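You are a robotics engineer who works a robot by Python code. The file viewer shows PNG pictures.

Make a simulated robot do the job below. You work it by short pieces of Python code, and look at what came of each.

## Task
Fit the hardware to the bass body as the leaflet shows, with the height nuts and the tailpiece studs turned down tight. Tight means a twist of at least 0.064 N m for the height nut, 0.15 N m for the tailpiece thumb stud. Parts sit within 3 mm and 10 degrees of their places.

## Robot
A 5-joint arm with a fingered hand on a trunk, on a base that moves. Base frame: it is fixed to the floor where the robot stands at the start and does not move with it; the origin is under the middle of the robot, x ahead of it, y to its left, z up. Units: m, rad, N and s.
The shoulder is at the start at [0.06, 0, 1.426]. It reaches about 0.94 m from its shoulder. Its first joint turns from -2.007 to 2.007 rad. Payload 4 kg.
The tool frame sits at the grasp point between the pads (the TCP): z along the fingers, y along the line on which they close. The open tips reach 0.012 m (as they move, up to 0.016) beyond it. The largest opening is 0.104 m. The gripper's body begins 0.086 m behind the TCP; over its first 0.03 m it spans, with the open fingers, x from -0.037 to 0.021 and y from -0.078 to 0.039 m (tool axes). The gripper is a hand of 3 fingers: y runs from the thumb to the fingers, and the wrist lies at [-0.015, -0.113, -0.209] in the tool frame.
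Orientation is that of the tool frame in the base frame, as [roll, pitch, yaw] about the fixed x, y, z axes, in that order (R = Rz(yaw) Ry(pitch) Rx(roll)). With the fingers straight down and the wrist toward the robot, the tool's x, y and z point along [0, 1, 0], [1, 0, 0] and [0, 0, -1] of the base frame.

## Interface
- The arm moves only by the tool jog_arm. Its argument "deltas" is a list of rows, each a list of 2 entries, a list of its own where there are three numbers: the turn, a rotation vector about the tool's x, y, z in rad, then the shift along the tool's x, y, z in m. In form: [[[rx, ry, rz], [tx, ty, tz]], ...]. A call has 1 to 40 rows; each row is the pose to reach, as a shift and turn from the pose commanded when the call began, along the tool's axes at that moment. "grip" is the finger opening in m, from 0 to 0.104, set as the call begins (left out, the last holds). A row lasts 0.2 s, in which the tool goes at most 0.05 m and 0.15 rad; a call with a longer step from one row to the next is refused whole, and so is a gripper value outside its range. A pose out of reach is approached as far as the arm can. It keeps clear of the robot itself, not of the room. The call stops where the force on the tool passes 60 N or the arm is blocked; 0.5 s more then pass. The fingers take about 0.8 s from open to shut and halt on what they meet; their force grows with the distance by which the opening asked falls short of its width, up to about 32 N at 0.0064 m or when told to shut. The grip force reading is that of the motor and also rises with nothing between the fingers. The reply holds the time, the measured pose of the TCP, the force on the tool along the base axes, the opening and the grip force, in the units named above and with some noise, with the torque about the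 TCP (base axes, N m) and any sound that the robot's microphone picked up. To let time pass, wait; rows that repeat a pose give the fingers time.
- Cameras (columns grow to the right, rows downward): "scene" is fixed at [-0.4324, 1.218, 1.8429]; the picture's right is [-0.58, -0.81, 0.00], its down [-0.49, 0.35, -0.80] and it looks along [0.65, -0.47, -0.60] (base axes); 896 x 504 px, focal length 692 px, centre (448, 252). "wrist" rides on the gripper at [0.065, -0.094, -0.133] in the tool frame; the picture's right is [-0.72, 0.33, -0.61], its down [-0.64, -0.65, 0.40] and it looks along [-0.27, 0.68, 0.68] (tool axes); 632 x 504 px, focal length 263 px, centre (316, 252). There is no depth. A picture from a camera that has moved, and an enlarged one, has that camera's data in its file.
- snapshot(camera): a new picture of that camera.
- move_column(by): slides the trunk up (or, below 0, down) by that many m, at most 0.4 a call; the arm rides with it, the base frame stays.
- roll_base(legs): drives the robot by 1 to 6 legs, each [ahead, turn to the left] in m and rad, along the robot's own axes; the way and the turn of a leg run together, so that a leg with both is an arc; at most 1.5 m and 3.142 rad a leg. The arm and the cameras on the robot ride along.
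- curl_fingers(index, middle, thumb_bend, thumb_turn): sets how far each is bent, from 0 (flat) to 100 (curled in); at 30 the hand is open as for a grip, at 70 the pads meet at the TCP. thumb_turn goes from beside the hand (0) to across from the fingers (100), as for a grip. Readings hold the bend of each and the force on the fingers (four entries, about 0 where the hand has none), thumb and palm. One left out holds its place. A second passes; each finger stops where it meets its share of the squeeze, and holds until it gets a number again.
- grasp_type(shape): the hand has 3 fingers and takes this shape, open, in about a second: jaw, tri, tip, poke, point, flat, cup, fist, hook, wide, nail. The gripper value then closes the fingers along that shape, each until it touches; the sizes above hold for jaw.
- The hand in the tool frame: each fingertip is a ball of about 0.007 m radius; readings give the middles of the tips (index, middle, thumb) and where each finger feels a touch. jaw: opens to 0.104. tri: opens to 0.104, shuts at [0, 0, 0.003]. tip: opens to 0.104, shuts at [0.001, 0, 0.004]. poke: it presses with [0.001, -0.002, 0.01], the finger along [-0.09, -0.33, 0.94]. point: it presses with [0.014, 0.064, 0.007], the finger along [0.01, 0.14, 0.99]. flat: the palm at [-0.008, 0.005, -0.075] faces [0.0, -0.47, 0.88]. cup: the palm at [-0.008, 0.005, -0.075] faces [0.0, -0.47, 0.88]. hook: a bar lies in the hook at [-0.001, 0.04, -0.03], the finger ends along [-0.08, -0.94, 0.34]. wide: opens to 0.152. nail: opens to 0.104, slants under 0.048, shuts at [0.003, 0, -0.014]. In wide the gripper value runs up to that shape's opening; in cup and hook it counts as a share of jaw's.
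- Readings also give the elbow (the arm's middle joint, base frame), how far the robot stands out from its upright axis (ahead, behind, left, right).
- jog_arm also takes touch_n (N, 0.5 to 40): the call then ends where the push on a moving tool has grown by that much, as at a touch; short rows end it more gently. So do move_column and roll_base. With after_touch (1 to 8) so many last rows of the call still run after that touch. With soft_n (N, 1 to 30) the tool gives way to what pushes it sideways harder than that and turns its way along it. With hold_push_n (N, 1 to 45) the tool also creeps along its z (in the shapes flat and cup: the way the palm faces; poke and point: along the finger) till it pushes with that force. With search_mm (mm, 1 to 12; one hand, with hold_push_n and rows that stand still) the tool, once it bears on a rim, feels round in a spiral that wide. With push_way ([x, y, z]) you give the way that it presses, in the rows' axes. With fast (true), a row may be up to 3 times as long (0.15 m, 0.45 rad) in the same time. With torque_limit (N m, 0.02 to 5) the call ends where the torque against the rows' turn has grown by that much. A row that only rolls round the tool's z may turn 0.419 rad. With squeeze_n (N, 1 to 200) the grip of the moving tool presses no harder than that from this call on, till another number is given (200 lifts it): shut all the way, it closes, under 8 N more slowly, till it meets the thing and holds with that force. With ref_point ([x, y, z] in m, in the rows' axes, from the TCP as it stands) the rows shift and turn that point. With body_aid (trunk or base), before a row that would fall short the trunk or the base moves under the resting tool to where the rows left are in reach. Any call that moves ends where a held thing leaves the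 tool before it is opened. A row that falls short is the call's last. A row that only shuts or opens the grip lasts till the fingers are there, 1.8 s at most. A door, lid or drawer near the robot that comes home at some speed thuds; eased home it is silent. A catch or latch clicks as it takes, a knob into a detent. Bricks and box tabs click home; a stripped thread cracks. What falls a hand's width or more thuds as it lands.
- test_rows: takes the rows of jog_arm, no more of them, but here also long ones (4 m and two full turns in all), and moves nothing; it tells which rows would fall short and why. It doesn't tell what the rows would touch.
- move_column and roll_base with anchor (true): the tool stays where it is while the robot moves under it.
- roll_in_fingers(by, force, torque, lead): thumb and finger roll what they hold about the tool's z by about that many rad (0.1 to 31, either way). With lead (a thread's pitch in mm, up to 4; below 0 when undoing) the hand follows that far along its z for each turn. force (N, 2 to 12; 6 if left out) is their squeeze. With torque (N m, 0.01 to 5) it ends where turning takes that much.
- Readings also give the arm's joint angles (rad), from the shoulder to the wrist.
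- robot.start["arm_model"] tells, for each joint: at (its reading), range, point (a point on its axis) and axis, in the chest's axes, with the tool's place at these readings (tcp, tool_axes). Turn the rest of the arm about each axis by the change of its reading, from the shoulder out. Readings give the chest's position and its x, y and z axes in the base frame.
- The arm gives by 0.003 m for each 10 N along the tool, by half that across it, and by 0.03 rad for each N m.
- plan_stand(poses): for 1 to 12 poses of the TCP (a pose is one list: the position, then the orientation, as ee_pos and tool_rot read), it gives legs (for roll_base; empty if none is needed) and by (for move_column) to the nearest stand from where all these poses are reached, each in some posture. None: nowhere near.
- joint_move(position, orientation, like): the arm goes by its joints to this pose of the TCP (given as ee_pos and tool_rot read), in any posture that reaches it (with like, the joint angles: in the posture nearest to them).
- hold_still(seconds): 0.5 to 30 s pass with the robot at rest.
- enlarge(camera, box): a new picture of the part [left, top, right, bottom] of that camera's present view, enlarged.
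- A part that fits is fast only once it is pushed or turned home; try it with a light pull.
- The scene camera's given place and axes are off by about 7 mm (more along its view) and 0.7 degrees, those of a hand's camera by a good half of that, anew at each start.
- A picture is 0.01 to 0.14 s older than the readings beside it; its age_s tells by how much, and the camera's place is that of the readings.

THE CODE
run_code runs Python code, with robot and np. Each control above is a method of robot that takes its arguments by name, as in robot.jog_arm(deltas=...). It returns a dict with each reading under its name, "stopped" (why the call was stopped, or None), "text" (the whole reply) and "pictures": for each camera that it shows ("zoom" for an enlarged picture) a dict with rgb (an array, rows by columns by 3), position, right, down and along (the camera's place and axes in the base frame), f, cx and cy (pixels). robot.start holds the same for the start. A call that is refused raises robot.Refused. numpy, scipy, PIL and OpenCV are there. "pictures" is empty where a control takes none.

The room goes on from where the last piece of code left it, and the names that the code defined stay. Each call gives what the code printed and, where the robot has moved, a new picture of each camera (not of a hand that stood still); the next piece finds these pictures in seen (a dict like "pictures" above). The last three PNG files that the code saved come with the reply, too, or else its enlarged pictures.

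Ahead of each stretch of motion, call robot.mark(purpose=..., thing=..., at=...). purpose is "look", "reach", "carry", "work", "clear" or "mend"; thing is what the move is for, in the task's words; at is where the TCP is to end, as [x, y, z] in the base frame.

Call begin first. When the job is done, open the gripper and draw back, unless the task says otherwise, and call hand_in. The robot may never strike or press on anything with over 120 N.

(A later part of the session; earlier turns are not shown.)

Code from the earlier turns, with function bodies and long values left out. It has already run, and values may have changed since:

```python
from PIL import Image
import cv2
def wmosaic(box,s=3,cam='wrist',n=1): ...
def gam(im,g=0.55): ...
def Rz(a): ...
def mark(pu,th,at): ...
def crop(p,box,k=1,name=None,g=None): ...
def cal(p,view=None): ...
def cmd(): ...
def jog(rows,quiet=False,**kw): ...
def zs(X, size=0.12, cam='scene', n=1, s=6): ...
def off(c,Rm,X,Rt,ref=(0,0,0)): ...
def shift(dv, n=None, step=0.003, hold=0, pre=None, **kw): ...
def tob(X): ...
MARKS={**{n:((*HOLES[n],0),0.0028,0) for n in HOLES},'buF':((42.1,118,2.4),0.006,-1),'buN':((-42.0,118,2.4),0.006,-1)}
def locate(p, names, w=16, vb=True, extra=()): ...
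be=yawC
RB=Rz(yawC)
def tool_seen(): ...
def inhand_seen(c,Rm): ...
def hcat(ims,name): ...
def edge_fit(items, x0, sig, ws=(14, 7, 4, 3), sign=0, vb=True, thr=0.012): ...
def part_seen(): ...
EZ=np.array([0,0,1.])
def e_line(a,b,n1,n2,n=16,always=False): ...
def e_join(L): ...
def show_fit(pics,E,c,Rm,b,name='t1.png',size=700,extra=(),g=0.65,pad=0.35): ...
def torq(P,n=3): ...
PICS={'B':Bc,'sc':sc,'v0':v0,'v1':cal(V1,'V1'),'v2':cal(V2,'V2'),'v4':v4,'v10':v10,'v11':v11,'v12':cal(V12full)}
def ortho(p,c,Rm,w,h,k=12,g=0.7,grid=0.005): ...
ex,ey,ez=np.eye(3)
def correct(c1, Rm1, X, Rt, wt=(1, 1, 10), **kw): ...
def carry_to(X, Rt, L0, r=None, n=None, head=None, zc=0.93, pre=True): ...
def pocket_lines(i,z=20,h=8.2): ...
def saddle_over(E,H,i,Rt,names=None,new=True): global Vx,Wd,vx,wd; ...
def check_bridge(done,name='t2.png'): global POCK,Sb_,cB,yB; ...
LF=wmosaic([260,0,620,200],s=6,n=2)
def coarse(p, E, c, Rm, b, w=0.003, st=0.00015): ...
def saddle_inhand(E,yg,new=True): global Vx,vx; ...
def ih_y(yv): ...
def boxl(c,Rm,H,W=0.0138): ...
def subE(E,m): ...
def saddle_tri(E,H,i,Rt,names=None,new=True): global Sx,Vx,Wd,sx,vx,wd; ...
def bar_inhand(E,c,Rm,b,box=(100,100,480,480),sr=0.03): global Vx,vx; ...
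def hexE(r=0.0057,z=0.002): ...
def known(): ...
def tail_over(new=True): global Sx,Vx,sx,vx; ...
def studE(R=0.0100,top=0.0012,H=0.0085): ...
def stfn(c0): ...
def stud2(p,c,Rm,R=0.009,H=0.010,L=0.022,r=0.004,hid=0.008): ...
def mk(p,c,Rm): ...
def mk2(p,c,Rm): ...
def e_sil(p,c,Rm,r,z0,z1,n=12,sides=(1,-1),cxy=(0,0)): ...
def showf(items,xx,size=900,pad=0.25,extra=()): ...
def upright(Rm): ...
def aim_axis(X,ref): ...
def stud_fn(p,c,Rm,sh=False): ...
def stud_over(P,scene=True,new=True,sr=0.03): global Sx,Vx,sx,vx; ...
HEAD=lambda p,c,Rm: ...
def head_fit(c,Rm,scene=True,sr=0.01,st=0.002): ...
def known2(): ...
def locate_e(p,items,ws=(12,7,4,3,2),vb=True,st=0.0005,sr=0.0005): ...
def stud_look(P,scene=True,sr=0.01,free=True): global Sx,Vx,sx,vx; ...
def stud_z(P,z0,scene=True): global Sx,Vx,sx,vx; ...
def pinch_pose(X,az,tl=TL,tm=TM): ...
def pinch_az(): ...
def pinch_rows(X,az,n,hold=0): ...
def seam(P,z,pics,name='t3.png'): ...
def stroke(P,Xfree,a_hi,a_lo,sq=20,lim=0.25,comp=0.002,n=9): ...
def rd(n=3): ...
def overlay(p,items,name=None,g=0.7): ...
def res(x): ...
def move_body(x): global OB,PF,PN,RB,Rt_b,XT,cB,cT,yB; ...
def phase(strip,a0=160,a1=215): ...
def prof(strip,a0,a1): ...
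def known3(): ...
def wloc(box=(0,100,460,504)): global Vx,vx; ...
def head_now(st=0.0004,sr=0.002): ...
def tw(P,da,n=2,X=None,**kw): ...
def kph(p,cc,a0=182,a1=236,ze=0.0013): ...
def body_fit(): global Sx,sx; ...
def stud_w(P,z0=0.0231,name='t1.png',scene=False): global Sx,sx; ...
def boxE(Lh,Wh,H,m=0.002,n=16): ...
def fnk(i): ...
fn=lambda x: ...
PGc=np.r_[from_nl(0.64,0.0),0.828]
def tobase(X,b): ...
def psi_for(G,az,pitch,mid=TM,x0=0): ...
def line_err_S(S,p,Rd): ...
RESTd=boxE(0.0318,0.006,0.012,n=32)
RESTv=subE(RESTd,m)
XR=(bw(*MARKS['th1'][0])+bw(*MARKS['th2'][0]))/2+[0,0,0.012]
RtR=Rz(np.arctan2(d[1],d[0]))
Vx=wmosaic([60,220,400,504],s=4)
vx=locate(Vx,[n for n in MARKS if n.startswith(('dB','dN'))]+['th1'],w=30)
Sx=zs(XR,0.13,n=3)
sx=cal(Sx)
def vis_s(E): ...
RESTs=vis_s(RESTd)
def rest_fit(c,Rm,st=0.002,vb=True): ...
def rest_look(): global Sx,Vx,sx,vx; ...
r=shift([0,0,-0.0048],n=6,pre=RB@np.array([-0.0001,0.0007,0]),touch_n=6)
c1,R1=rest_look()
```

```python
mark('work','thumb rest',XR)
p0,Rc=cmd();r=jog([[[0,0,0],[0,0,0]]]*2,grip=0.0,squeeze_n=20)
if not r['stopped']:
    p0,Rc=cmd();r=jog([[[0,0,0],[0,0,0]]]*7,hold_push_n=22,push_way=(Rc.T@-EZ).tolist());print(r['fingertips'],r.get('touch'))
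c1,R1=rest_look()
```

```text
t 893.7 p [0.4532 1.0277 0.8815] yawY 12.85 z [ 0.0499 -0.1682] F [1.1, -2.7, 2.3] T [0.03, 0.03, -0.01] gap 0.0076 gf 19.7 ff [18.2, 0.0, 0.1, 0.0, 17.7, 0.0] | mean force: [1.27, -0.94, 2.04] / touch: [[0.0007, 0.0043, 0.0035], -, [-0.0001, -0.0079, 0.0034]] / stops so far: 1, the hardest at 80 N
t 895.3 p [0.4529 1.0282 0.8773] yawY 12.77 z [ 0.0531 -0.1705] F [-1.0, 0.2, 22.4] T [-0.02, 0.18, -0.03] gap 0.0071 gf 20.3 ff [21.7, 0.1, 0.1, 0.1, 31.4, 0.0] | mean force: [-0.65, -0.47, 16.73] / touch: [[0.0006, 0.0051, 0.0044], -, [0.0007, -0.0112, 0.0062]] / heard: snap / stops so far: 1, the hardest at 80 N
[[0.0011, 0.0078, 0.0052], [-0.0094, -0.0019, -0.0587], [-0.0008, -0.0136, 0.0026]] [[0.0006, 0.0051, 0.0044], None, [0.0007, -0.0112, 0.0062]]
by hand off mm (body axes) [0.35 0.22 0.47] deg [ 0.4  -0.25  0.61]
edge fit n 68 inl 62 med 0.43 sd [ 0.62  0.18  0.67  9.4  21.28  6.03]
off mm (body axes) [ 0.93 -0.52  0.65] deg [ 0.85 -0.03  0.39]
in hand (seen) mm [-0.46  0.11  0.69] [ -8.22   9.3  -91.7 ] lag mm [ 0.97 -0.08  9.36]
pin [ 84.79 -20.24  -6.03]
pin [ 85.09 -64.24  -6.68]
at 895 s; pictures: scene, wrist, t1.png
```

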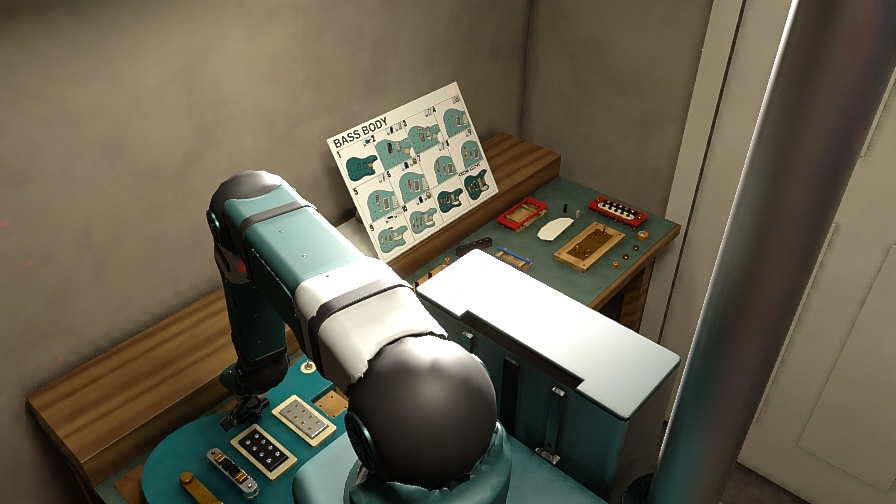

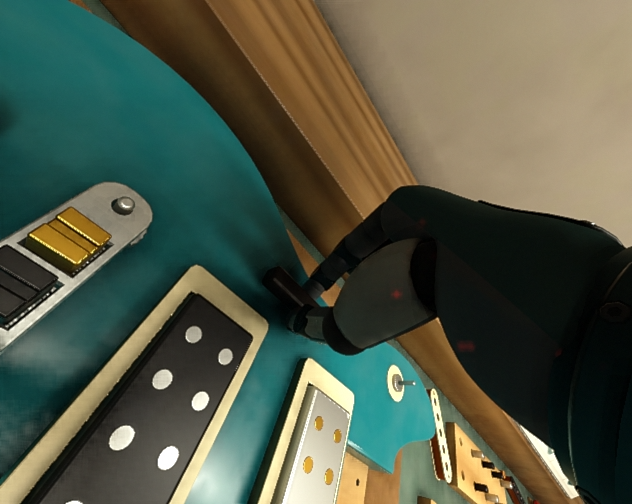

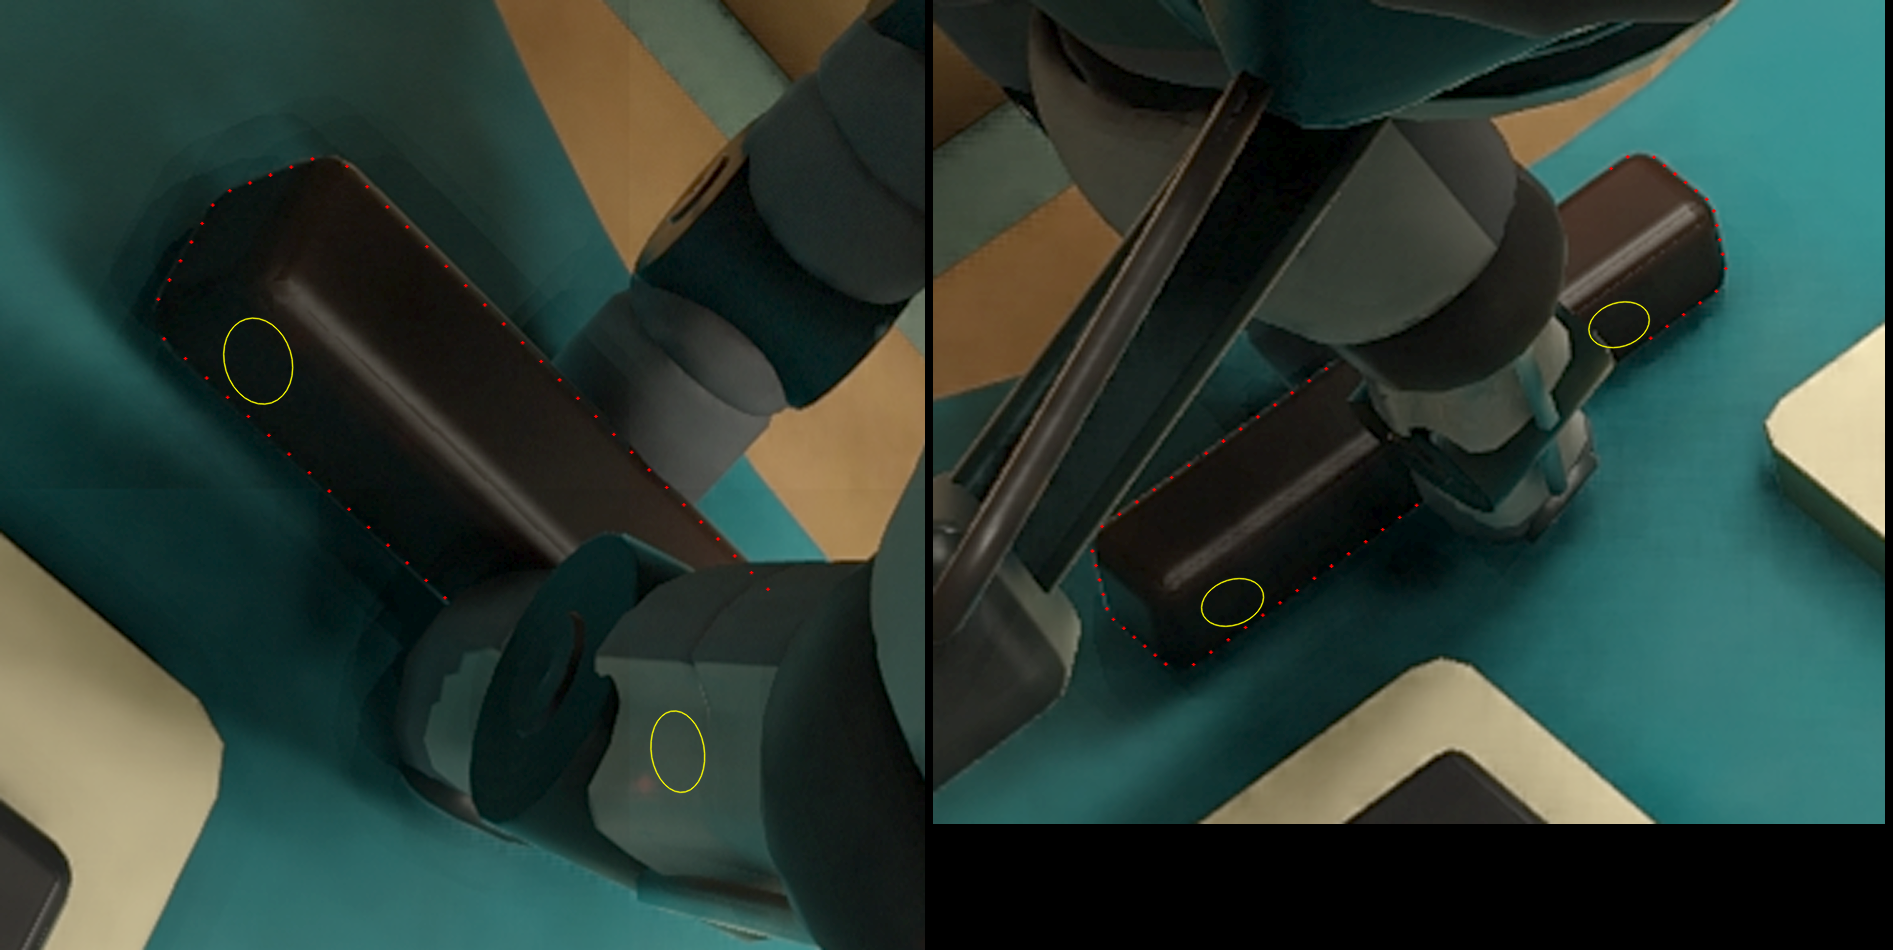

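```python
r=shift([0,0,0.0085],n=4,hold=2);print(r['fingertips'],r.get('touch'))
f=r['mean force'][2]
dz=float(np.clip((f+4.5)*0.00038,0,0.003));r=shift([0,0,dz],n=1,hold=3);print(dz,r['fingertips'],r.get('touch'))
c1,R1=rest_look()
```

```text
t 896.6 p [0.4526 1.0281 0.8777] yawY 12.77 z [ 0.0531 -0.1705] F [1.5, -1.1, 3.2] T [0.02, -0.01, -0.04] gap 0.0070 gf 19.8 ff [19.4, 0.1, 0.1, 0.1, 17.7, 0.1] | mean force: [1.87, -1.18, 3.38] / touch: [[0.0014, 0.0047, 0.0045], -, [-0.0002, -0.0077, 0.0034]] / stops so far: 1, the hardest at 80 N
[[0.0011, 0.0078, 0.0052], [-0.0094, -0.0019, -0.0587], [-0.0003, -0.0123, 0.0026]] [[0.0014, 0.0047, 0.0045], None, [-0.0002, -0.0077, 0.0034]]
t 897.5 p [0.4538 1.0284 0.8774] yawY 12.85 z [ 0.0505 -0.1711] F [3.5, -1.9, -3.3] T [0.0, -0.05, 0.0] gap 0.0067 gf 20.3 ff [18.8, 0.1, 0.0, 0.0, 16.4, 0.1] | mean force: [2.61, -2.01, -2.97] / touch: [[0.0009, 0.0049, 0.0034], -, [0.0001, -0.0084, 0.003]] / stops so far: 1, the hardest at 80 N
0.0029944 [[0.0018, 0.0092, 0.004], [-0.0094, -0.0019, -0.0587], [-0.0006, -0.0118, 0.0035]] [[0.0009, 0.0049, 0.0034], None, [0.0001, -0.0084, 0.003]]
by hand off mm (body axes) [ 0.39 -0.37  1.55] deg [0.88 0.2  0.41]
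edge fit n 69 inl 67 med 0.41 sd [ 0.85  0.23  0.93  9.38 18.33  6.68]
off mm (body axes) [ 0.92 -0.54  0.56] deg [0.76 0.25 0.42]
in hand (seen) mm [-0.43  0.63  1.7 ] [ -8.08   9.24 -91.72] lag mm [ 0.44  0.07 -1.23]
pin [ 84.67 -20.29  -6.15]
pin [ 84.99 -64.28  -6.73]
at 898 s; pictures: scene, wrist, t1.png
```

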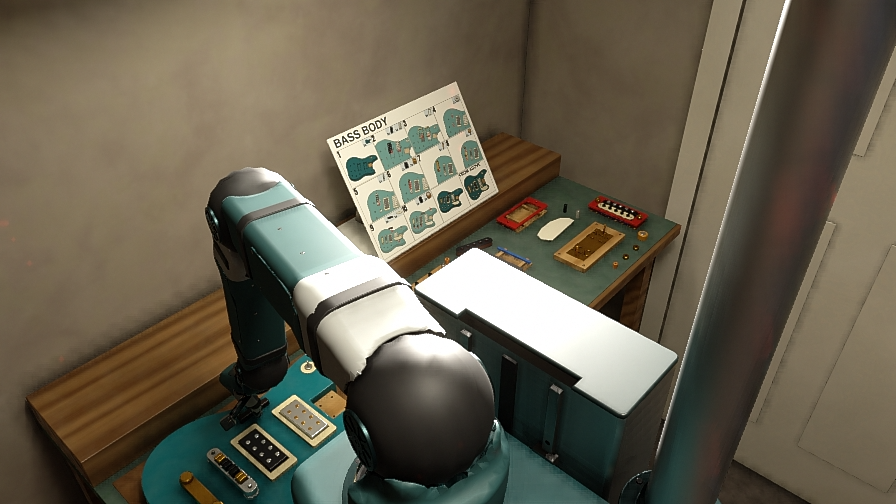

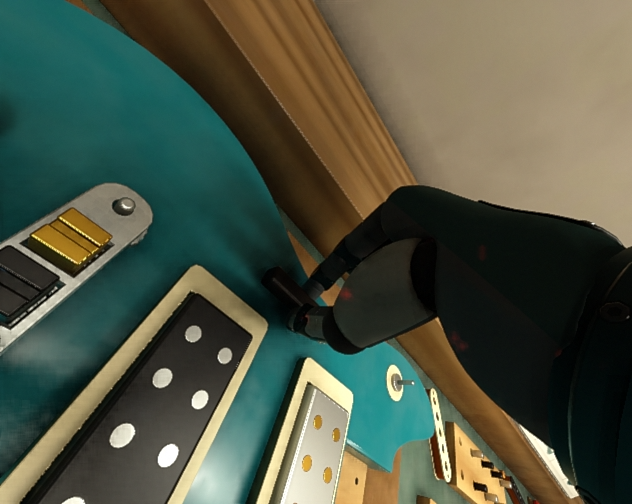

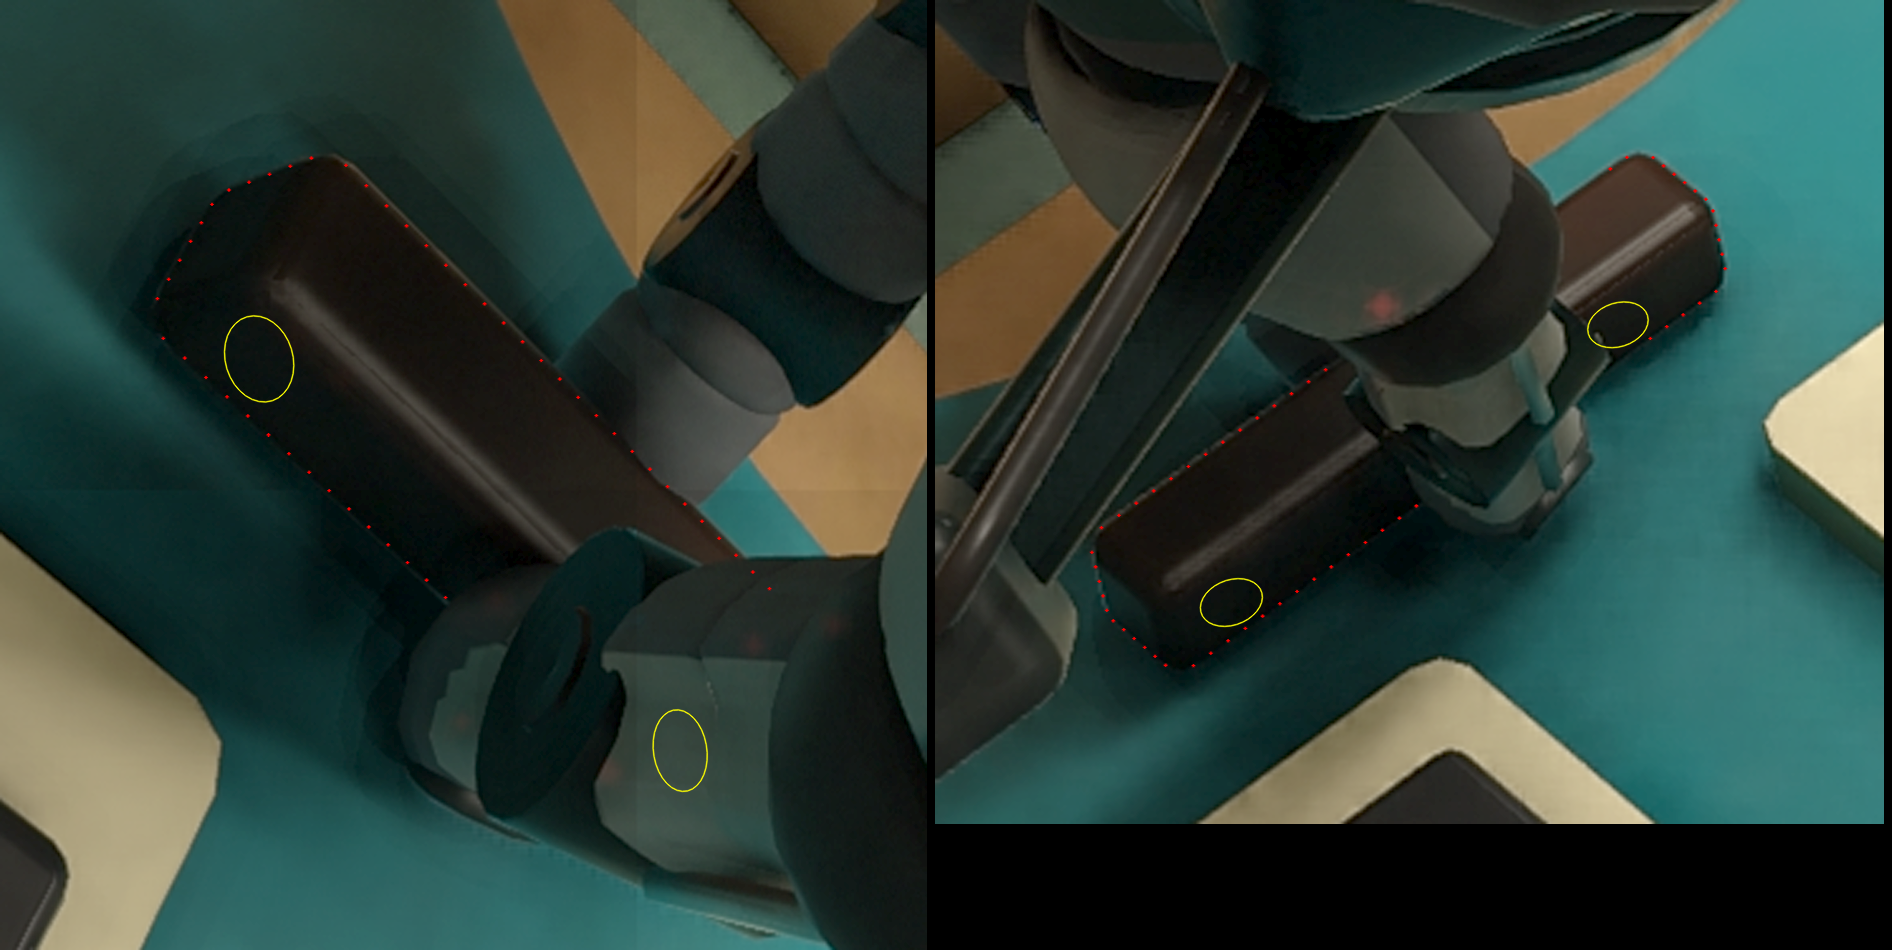

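```python
dB_=body_fit()
Sx=zs(XR,0.10,n=6);sx=cal(Sx)
for nm,pic,E in(('scene',sx,RESTs),('wrist',vx,RESTv)):
    x=edge_fit([(pic,lambda x:(E,XR+RB@np.array([0,x[1],x[0]]),RtR,0.002))],[0.0014,0],np.array([0.002,0.002]),ws=(5,3,2),sign=1);print(nm,x*1000)
a=crop(sx,[0,0,sx['rgb'].shape[1],sx['rgb'].shape[0]],3,g=0.42);Image.fromarray(a['rgb']).save('t1.png')
V2_=wmosaic([250,255,320,325],s=6,n=6);Image.fromarray(cv2.resize(gam(V2_['rgb'],0.38),None,fx=2.5,fy=2.5,interpolation=cv2.INTER_CUBIC)).save('t2.png')
```

```text
16 body moved [-0.01 -0.04  0.56] res max, med 0.13 0.04
edge fit n 46 inl 43 med 0.33 sd [0.11 0.14]
scene [ 1.4467 -0.0673]
edge fit n 27 inl 22 med 0.13 sd [0.07 0.09]
wrist [1.8223 0.0527]
at 898 s; pictures: t1.png, t2.png
```

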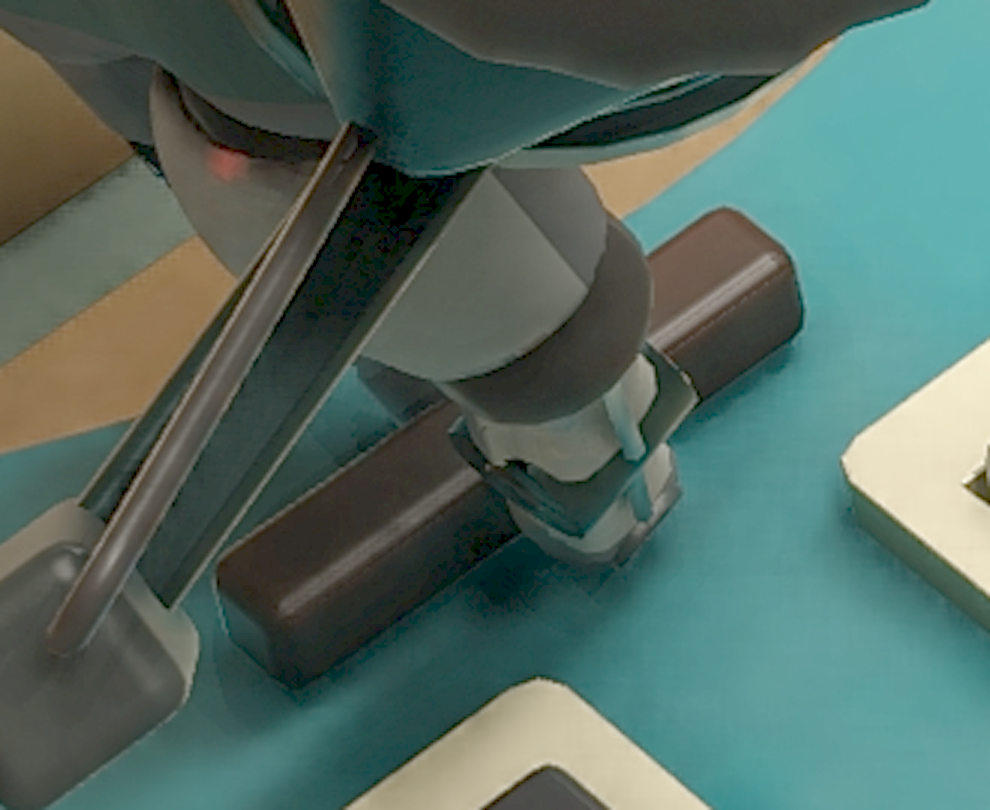

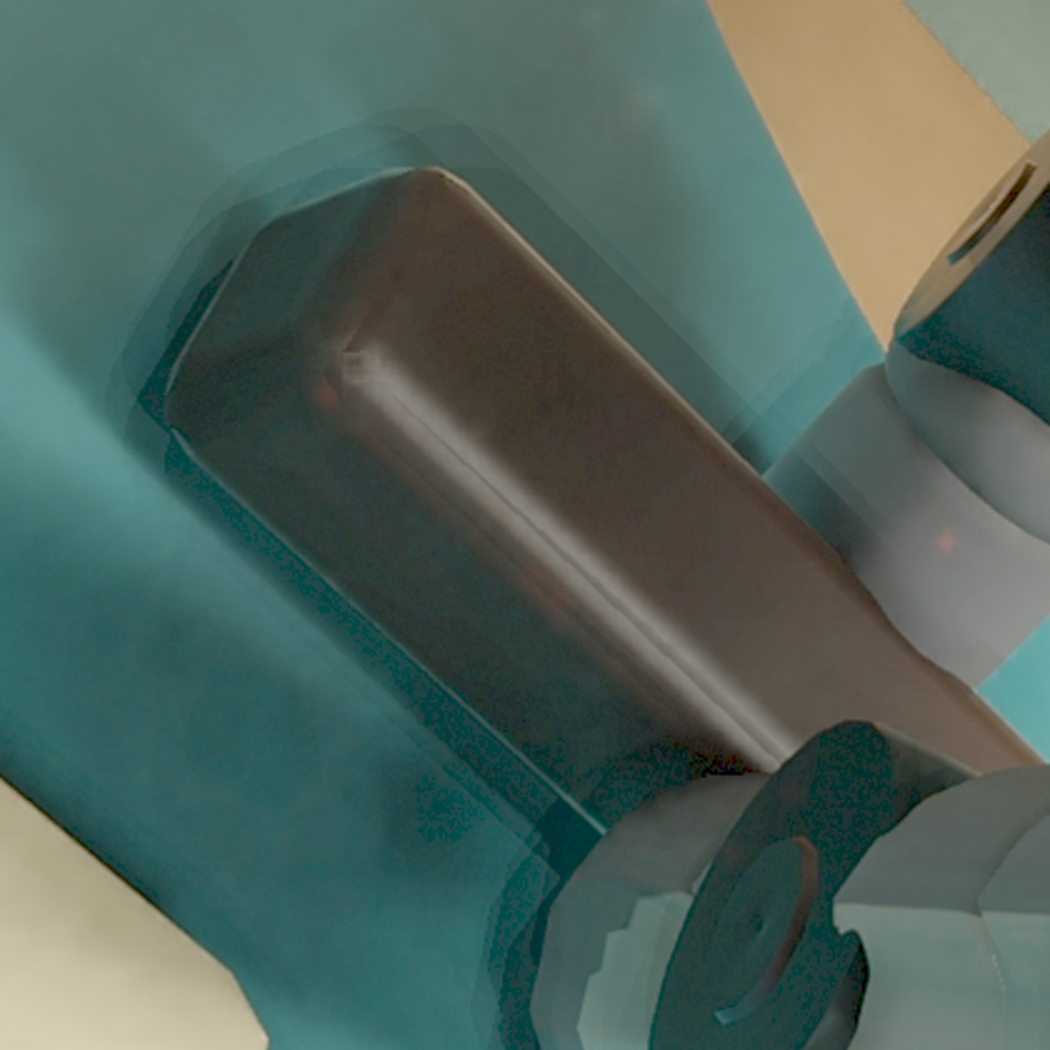

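```python
p0,Rc=cmd();up=(Rc.T@np.array([0,0,0.0013])).tolist()
r=jog([[[0,0,0],[0,0,0]],[[0,0,0],up]],grip=0.015,squeeze_n=200)
if not r['stopped']:
    r=jog([[[0,0,0],[0,0,0]]]*3,grip=0.0,squeeze_n=20);print(r['fingertips'],r.get('touch'))
    if not r['stopped'] and min(r['finger forces'][0],r['finger forces'][4])>12:
        p0,Rc=cmd();r=jog([[[0,0,0],[0,0,0]]]*7,hold_push_n=24,push_way=(Rc.T@-EZ).tolist());print(r['fingertips'],r.get('touch'))
Sx=zs(XR,0.10,n=4);sx=cal(Sx)
x=edge_fit([(sx,lambda x:(RESTs,XR+RB@np.array([0,x[1],x[0]]),RtR,0.002))],[0.0007,0],np.array([0.002,0.002]),ws=(7,5,3,2),sign=1);print(x*1000)
show_fit([sx],RESTs,XR+RB@np.array([0,x[1],x[0]]),RtR,0.002,size=900,g=0.5)
```

```text
t 899.2 p [0.4531 1.029  0.8816] yawY 12.96 z [ 0.0509 -0.171 ] F [-0.7, 0.1, 0.2] T [0.02, 0.01, 0.0] gap 0.0144 gf 0.1 ff [0.0, 0.0, 0.0, 0.1, 0.0, 0.0] | stops so far: 1, the hardest at 80 N
t 900.7 p [0.4533 1.0288 0.8811] yawY 12.85 z [ 0.0505 -0.1711] F [1.1, -0.9, 0.2] T [0.0, -0.01, -0.03] gap 0.0079 gf 19.7 ff [18.8, 0.0, 0.0, 0.1, 18.3, 0.0] | mean force: [0.5, -0.2, 0.23] / touch: [[0.0009, 0.0058, 0.0047], -, [0.0002, -0.0073, 0.0039]] / stops so far: 1, the hardest at 80 N
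[[0.0017, 0.0094, 0.0045], [-0.0097, -0.0028, -0.0558], [0.0005, -0.0123, 0.003]] [[0.0009, 0.0058, 0.0047], None, [0.0002, -0.0073, 0.0039]]
t 902.3 p [0.4525 1.0299 0.877 ] yawY 12.80 z [ 0.0561 -0.1699] F [-2.9, 1.1, 23.7] T [-0.02, 0.13, -0.08] gap 0.0087 gf 20.3 ff [21.1, 0.0, 0.1, 0.0, 31.6, 0.0] | mean force: [-2.46, 0.45, 17.99] / touch: [[0.001, 0.0049, 0.0028], -, [-0.0001, -0.01, 0.0045]] / stops so far: 1, the hardest at 80 N
[[0.0007, 0.0091, 0.0042], [-0.0079, -0.003, -0.0588], [-0.0014, -0.0117, 0.0033]] [[0.001, 0.0049, 0.0028], None, [-0.0001, -0.01, 0.0045]]
edge fit n 47 inl 45 med 0.29 sd [0.11 0.14]
[0.2694 0.0546]
at 902 s; pictures: scene, wrist, t1.png
```

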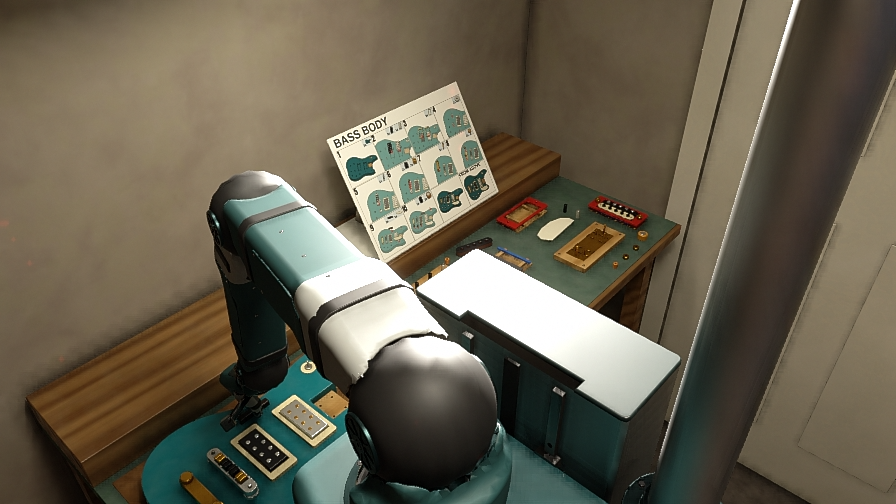

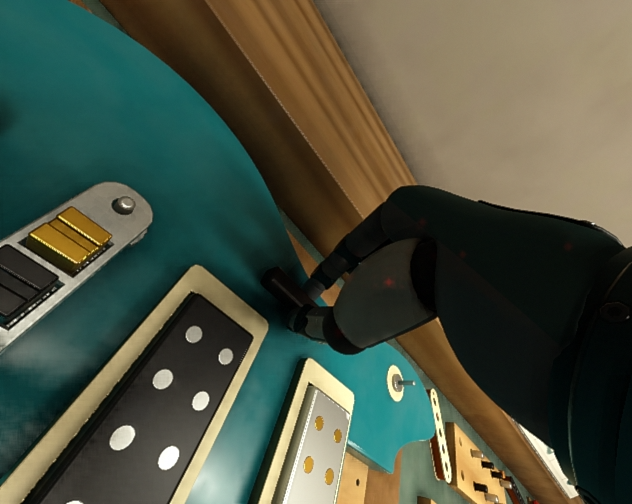

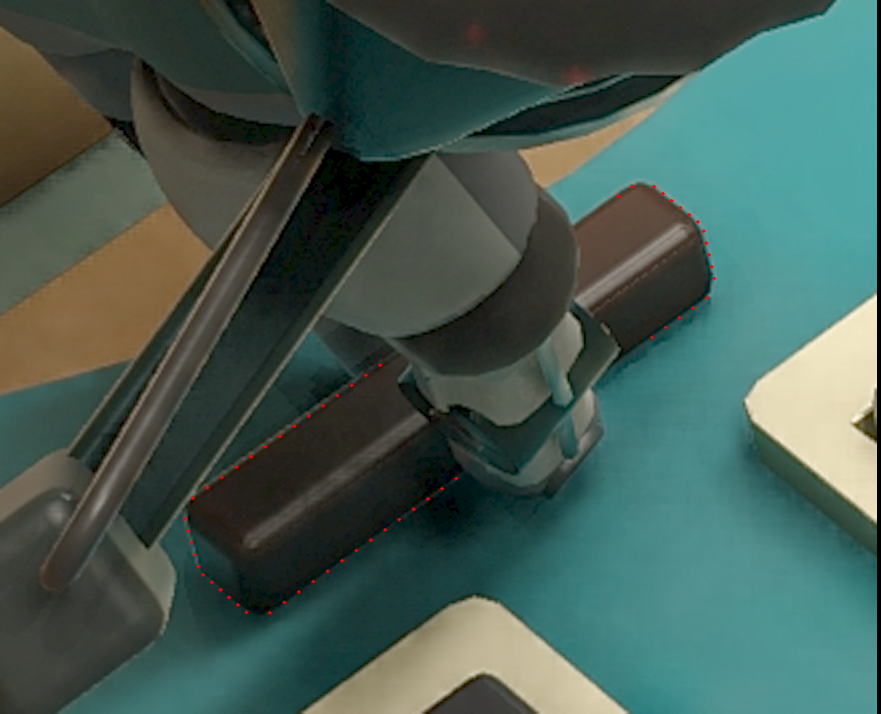

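```python
p0,Rc=cmd();lag=tool_seen()[0]-p0;print(lag)
mark('clear','thumb rest',np.r_[p0[:2],0.94])
r=shift([0,0,0.0085],n=3)
p0,Rc=cmd()
r=jog([[[0,0,0],[0,0,0]]]+[[[0,0,0],(Rc.T@np.array([0,0,z])).tolist()] for z in(0.002,0.01,0.025,0.045,0.062)],grip=0.03,squeeze_n=200)
Sx=zs(XR,0.10,n=4);sx=cal(Sx)
x=edge_fit([(sx,lambda x:(RESTd,XR+RB@np.array([0,x[1],x[0]]),RtR,0.002))],[0.0003,0],np.array([0.002,0.002]),ws=(7,5,3,2),sign=1);print(x*1000)
show_fit([sx],RESTd,XR+RB@np.array([0,x[1],x[0]]),RtR,0.002,size=900,g=0.5)
```

```text
[ 0.0005 -0.      0.0089]
t 903.2 p [0.4532 1.0276 0.8784] yawY 12.83 z [ 0.0543 -0.1703] F [1.8, 1.5, 4.8] T [0.01, -0.02, -0.02] gap 0.0086 gf 20.0 ff [20.4, 0.0, 0.0, 0.0, 19.1, 0.0] | touch: [[0.0011, 0.0046, 0.0033], -, [-0.0001, -0.0082, 0.003]] / stops so far: 1, the hardest at 80 N
t 906.1 p [0.4512 1.0276 0.9367] yawY 12.91 z [ 0.0514 -0.1739] F [-0.2, 0.2, 0.6] T [0.0, -0.01, 0.0] gap 0.0317 gf 0.0 ff [0.0, 0.0, 0.1, 0.0, 0.1, 0.0] | stops so far: 1, the hardest at 80 N
edge fit n 86 inl 86 med 0.44 sd [0.1  0.09]
[0.435  0.1054]
at 906 s; pictures: scene, wrist, t1.png
```

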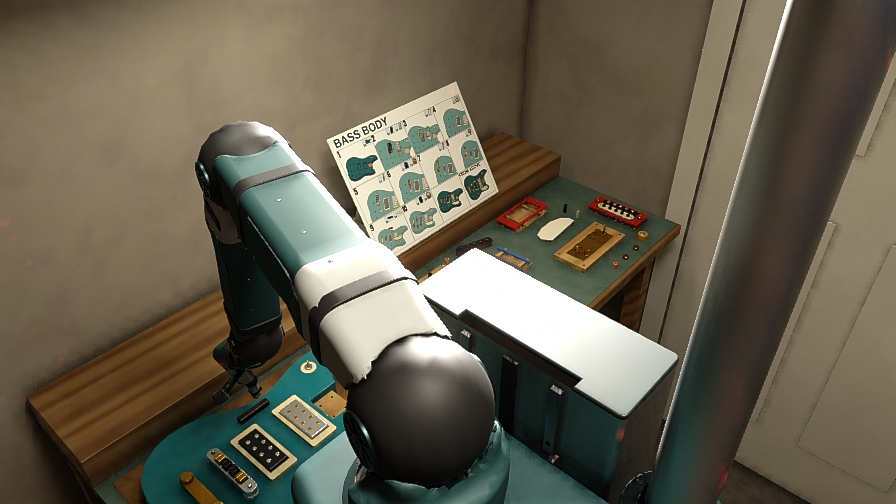

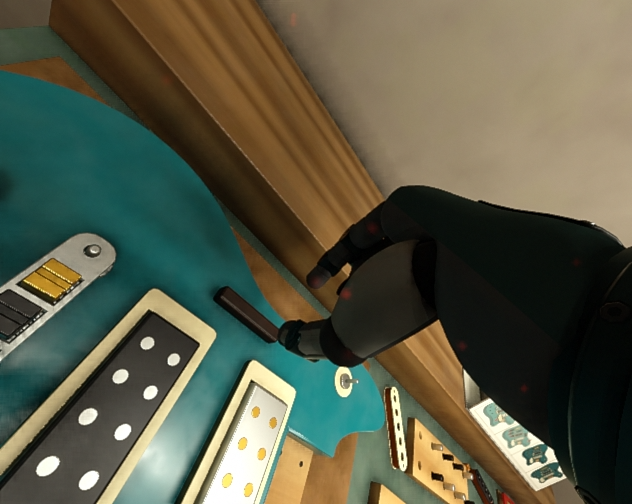

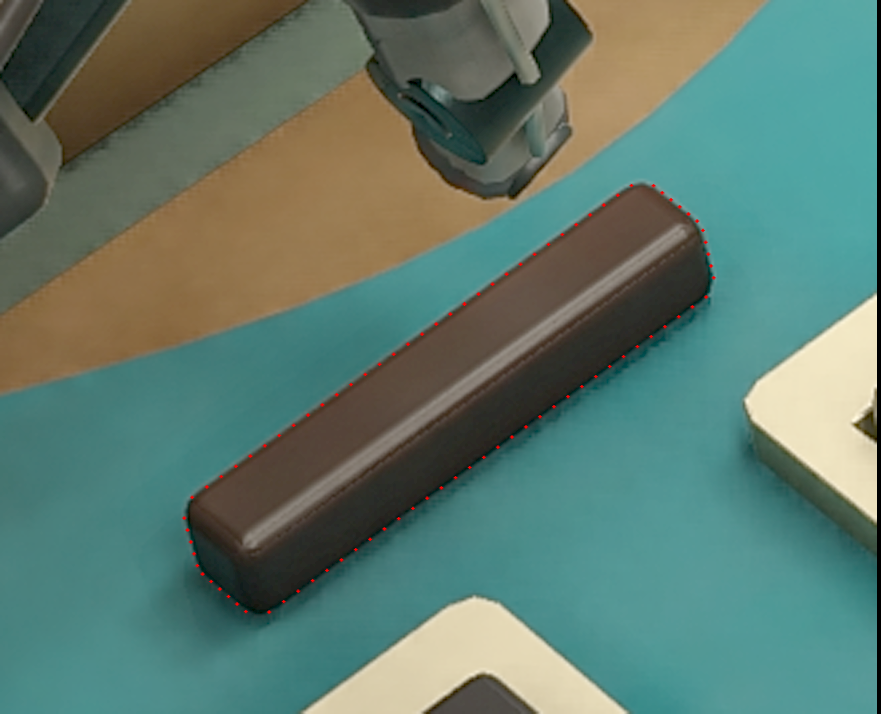

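```python
names=['spg2','A','v15','v4b','v11','v1','v16']
Cn={}
for k in names:
    p_=PICS[k];o=ortho(p_,np.r_[PGc[:2],0.828],Rz(be),0.09,0.15,k=8,g=1,grid=0)
    hsv=cv2.cvtColor(o,cv2.COLOR_RGB2HSV);ref=o[600,360].astype(float)
    m=((o[...,1]>ref[1]*0.72)&(o[...,2]>ref[2]*0.68)&(o[...,0]>ref[0]*0.72)).astype(np.uint8)
    m=cv2.morphologyEx(m,cv2.MORPH_OPEN,np.ones((9,9),np.uint8));n,lab=cv2.connectedComponents(m);m=(lab==lab[600,360]).astype(np.uint8)
    cs=cv2.findContours(m,cv2.RETR_EXTERNAL,cv2.CHAIN_APPROX_NONE)[0][0];ap=cv2.approxPolyDP(cv2.convexHull(cs),5,True)[:,0]
    Cn[k]=np.stack([ap[:,0]/8-45,75-ap[:,1]/8],1);print(k,np.round(Cn[k],1).tolist())
hcat([ortho(PICS[k],np.r_[PGc[:2],0.828],Rz(be),0.09,0.15,k=5,g=0.7,grid=0.01) for k in ['spg2','v15','v11','v1']],'t1.png')
```

```text
spg2 [[2.0, 55.8], [17.4, 49.2], [26.9, 19.6], [27.8, -23.0], [17.1, -55.4], [0.4, -70.2], [-14.9, -69.5], [-16.0, -65.5], [-23.4, 42.8], [-11.5, 49.9]]
A [[2.5, 55.2], [18.1, 48.8], [27.5, 19.5], [28.4, -23.5], [17.9, -55.6], [1.0, -70.6], [-14.1, -69.9], [-15.1, -68.8], [-22.8, 42.6], [-5.2, 52.5]]
v15 [[2.9, 56.2], [18.6, 49.0], [27.8, 20.4], [28.6, -22.6], [17.9, -55.1], [1.1, -70.1], [-14.2, -69.4], [-15.1, -67.6], [-22.6, 42.6], [-22.1, 43.8], [-9.2, 51.6]]
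v4b [[2.5, 55.6], [18.5, 48.5], [27.5, 19.2], [28.4, -23.1], [17.8, -55.6], [1.0, -70.6], [-14.1, -69.9], [-15.2, -68.5], [-22.9, 42.4]]
v11 [[-0.1, 55.2], [14.4, 48.9], [16.5, 45.8], [24.8, 18.9], [25.6, -24.1], [14.8, -57.2], [-1.9, -72.2], [-17.2, -71.5], [-18.2, -68.2], [-25.8, 41.8], [-17.8, 48.6], [-10.0, 53.0]]
v1 [[-1.4, 57.2], [20.0, 48.6], [29.0, 20.0], [30.0, -24.5], [19.8, -56.0], [2.8, -71.0], [-10.9, -70.4], [-13.8, -69.2], [-22.2, 41.5], [-21.9, 43.1]]
v16 [[-10.1, 48.2], [-8.9, 48.2], [30.2, 12.6], [30.8, -24.8], [20.1, -56.5], [3.2, -71.6], [-12.2, -70.8], [-13.0, -67.5], [-20.4, 42.5]]
at 906 s; pictures: t1.png
```

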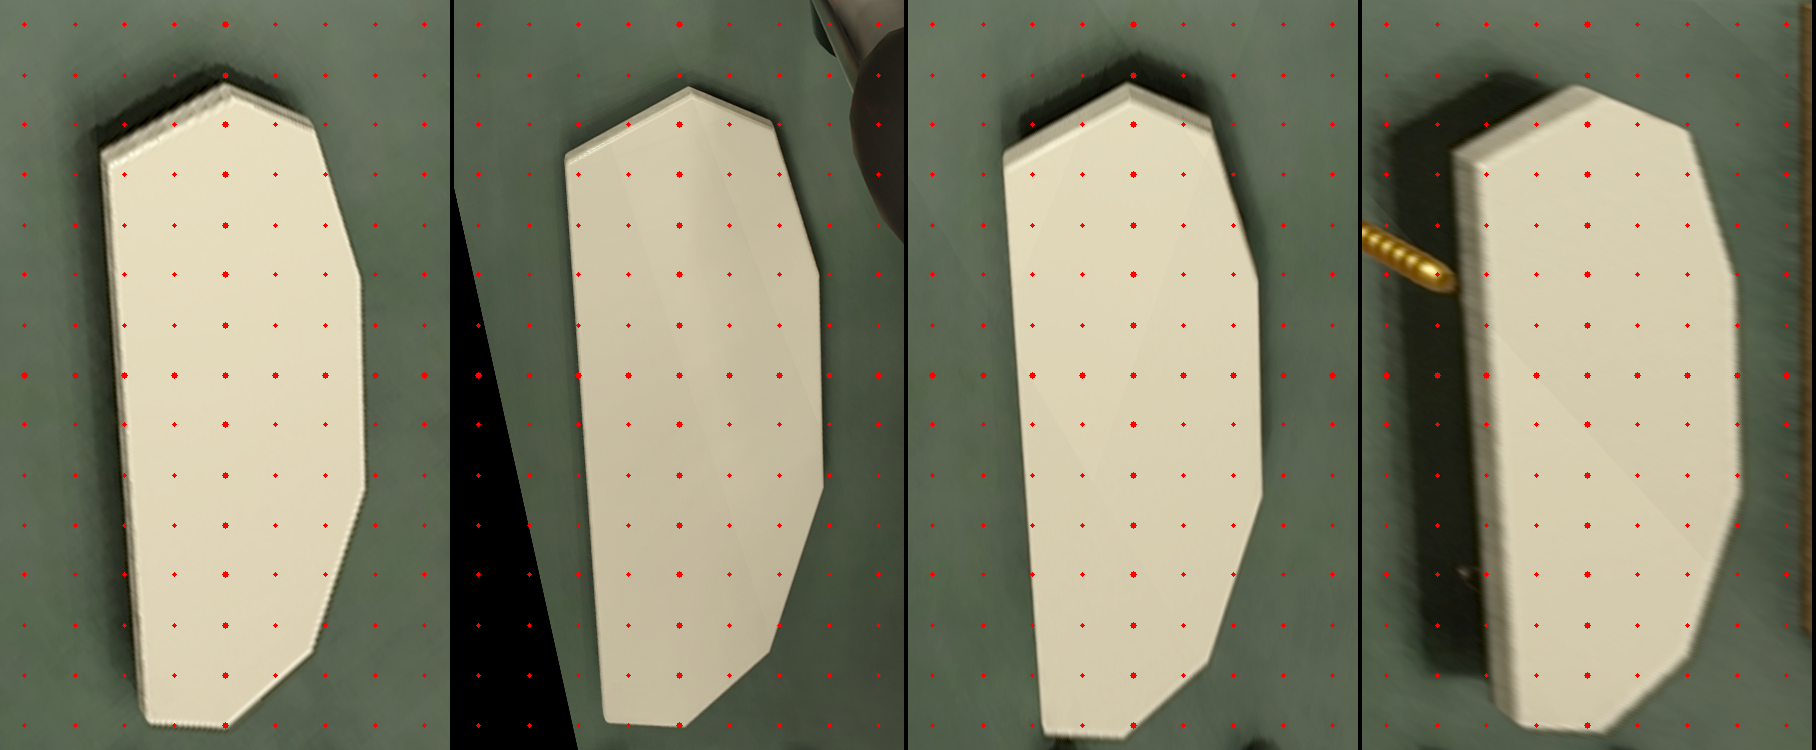

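```python
def polyE(V,H,dens=0.003,m=0.0015,N=None):
    E=[];n=len(V)
    for i in range(n):
        a,b=V[i],V[(i+1)%n];L=np.linalg.norm(b-a);t=(b-a)/L;o=np.array([t[1],-t[0],0]);k=N[i] if N is not None else max(4,int(L/dens))
        for z,nz in((0,ez),(-H,-ez)): E.append(e_line(np.r_[a+m*t,z],np.r_[b-m*t,z],o,nz,k))
    return e_join(E)
V0_=np.array([[-14.6,-70],[1,-70.5],[17.8,-55.5],[28.4,-23.2],[27.6,19.6],[18.5,48.7],[2.6,55.6],[-22.7,42.5]])/1000   # counter-clockwise
NN=[max(4,int(np.linalg.norm(V0_[(i+1)%8]-V0_[i])/0.003)) for i in range(8)]
nm=['spg2','A','v15','v4b','v11','v1']
def mk(j):
    def fn(x):
        d=np.zeros(3) if j<2 else x[18+3*(j-2):21+3*(j-2)]
        return (polyE(V0_+x[:16].reshape(8,2),0.003+x[16],N=NN),np.r_[PGc[:2],0.828+x[17]]+d,Rz(be),0.0004)
    return fn
x0=np.zeros(30);x0[24:27]=Rz(be)@[-0.0028,-0.0015,0];x0[27:30]=Rz(be)@[0.0016,-0.0008,0]
items=[(PICS[k],mk(j)) for j,k in enumerate(nm)]
x=edge_fit(items,x0,np.r_[[0.003]*16,0.002,0.002,[0.0012]*12],ws=(8,5,3,2),sign=-1)
VP=V0_+x[:16].reshape(8,2);HP=0.003+x[16];zP=0.828+x[17];print(np.round(VP*1000,2),HP,zP,np.round(x[18:]*1000,2))
# in the plate's own axes: straight edge along y, pointed end first
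u=(VP[0]-VP[7]);u/=np.linalg.norm(u);w_=np.array([u[1],-u[0]])
print('edge az',np.degrees(np.arctan2(u[1],u[0])));print(np.round(np.stack([(VP-VP[0])@w_,(VP-VP[0])@u],1)*1000,2))
showf(items[2:],x,size=490,pad=0.1)
```

```text
edge fit n 531 inl 526 med 0.2 sd [0.42 0.87 0.55 0.87 0.5  0.9  0.48 0.87 0.47 0.84 0.47 0.71 0.48 0.7  0.41 0.71 0.17 0.59 0.52 0.51 0.49 0.52 0.57 0.5  0.63 1.01 0.7  2.42 0.89
 0.92]
[[-15.64 -69.26]
 [  0.37 -70.17]
 [ 17.35 -55.11]
 [ 28.12 -22.33]
 [ 27.25  19.84]
 [ 18.19  49.37]
 [  1.72  56.25]
 [-23.43  42.39]] 0.0024629579972371865 0.8286310622487919 [ 0.47  0.6   0.06  0.31 -0.02 -0.1  -3.48  1.52  1.79 -1.56  0.82  0.86]
edge az -86.01056804891064
[[   0.      0.  ]
 [ -15.92    2.02]
 [ -33.9   -11.83]
 [ -46.92  -43.78]
 [ -48.99  -85.9 ]
 [ -42.   -115.99]
 [ -26.06 -124.  ]
 [  -0.   -111.92]]
at 906 s; pictures: t1.png
```

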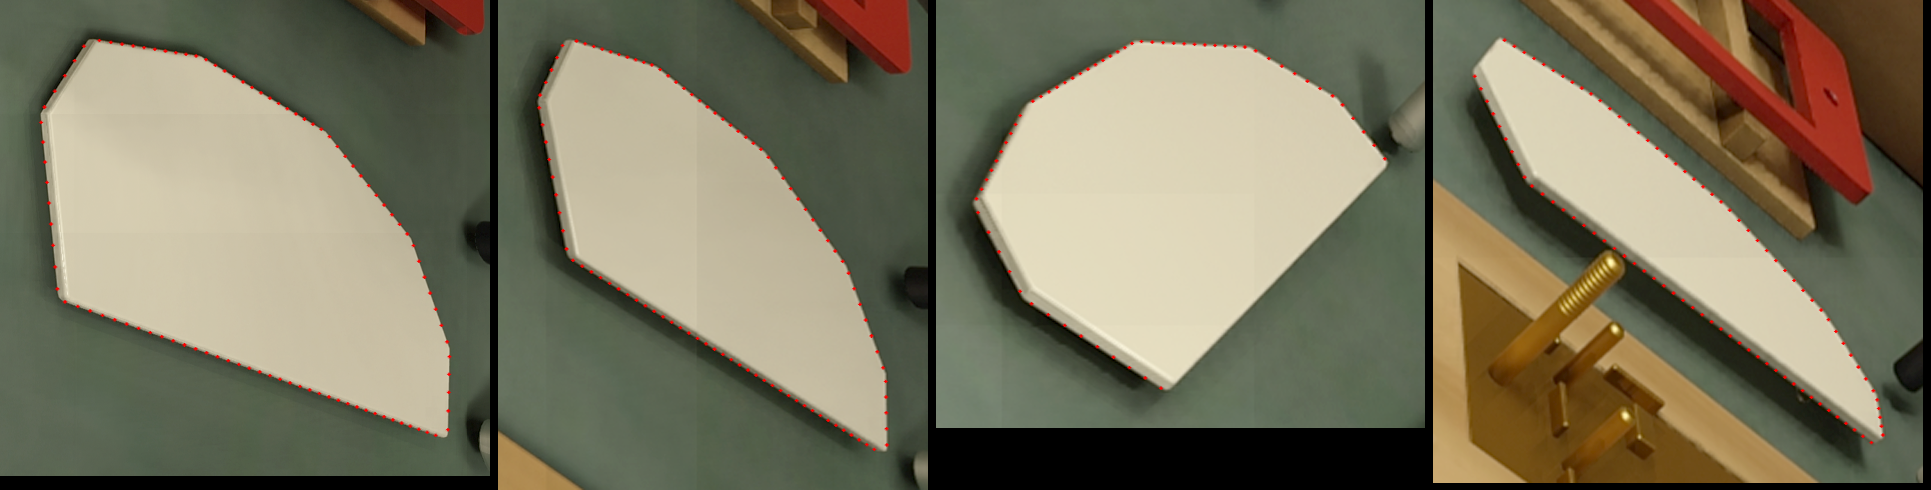

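```python
PGV=np.array([[0,0],[-16,2],[-34,-12],[-47,-44],[-49,-86],[-42,-116],[-26,-124],[0,-112]])/1000.
print({k:MARKS[k] for k in MARKS if k.startswith(('d','pg','h'))})
im=LF['rgb'];c=im[560:1180,640:1340];c=cv2.resize(gam(c,0.75),None,fx=2.8,fy=2.8,interpolation=cv2.INTER_CUBIC);Image.fromarray(c).save('t1.png');print(c.shape)
```

```text
{'hB_FL': ((53, 20, 0), 0.0028, 0), 'hB_FR': ((53, -20, 0), 0.0028, 0), 'hB_NL': ((-53, 20, 0), 0.0028, 0), 'hB_NR': ((-53, -20, 0), 0.0028, 0), 'hN_FL': ((53, -68, 0), 0.0028, 0), 'hN_FR': ((53, -108, 0), 0.0028, 0), 'hN_NL': ((-53, -68, 0), 0.0028, 0), 'hN_NR': ((-53, -108, 0), 0.0028, 0), 'pg1': ((-80, -78, 0), 0.0028, 0), 'pg2': ((-102, -112, 0), 0.0028, 0), 'pg3': ((-88, -168, 0), 0.0028, 0), 'dB00': ((np.float64(-27.94622180222626), np.float64(-8.912005442116719), 14), 0.0033, -1), 'dB01': ((np.float64(-27.881802137876914), np.float64(9.07557526739479), 14), 0.0033, -1), 'dB10': ((np.float64(-8.946343648101438), np.float64(-8.98005048903734), 14), 0.0033, -1), 'dB11': ((np.float64(-8.881923983752092), np.float64(9.007530220474168), 14), 0.0033, -1), 'dB20': ((np.float64(10.053534506023382), np.float64(-9.048095535957964), 14), 0.0033, -1), 'dB21': ((np.float64(10.117954170372728), np.float64(8.939485173553544), 14), 0.0033, -1), 'dB30': ((np.float64(29.0534126601482), np.float64(-9.116140582878586), 14), 0.0033, -1), 'dB31': ((np.float64(29.117832324497545), np.float64(8.871440126632923), 14), 0.0033, -1), 'dN00': ((-28.487000000000002, -97.1845, 14), 0.0033, 0), 'dN01': ((-28.433, -79.1845, 14), 0.0033, 0), 'dN10': ((-9.487, -97.2415, 14), 0.0033, 0), 'dN11': ((-9.433000000000002, -79.2415, 14), 0.0033, 0), 'dN20': ((9.513, -97.29849999999999, 14), 0.0033, 0), 'dN21': ((9.566999999999998, -79.29849999999999, 14), 0.0033, 0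), 'dN30': ((28.512999999999998, -97.35549999999999, 14), 0.0033, 0), 'dN31': ((28.567, -79.35549999999999, 14), 0.0033, 0)}
(1736, 1960, 3)
at 906 s; pictures: t1.png
```

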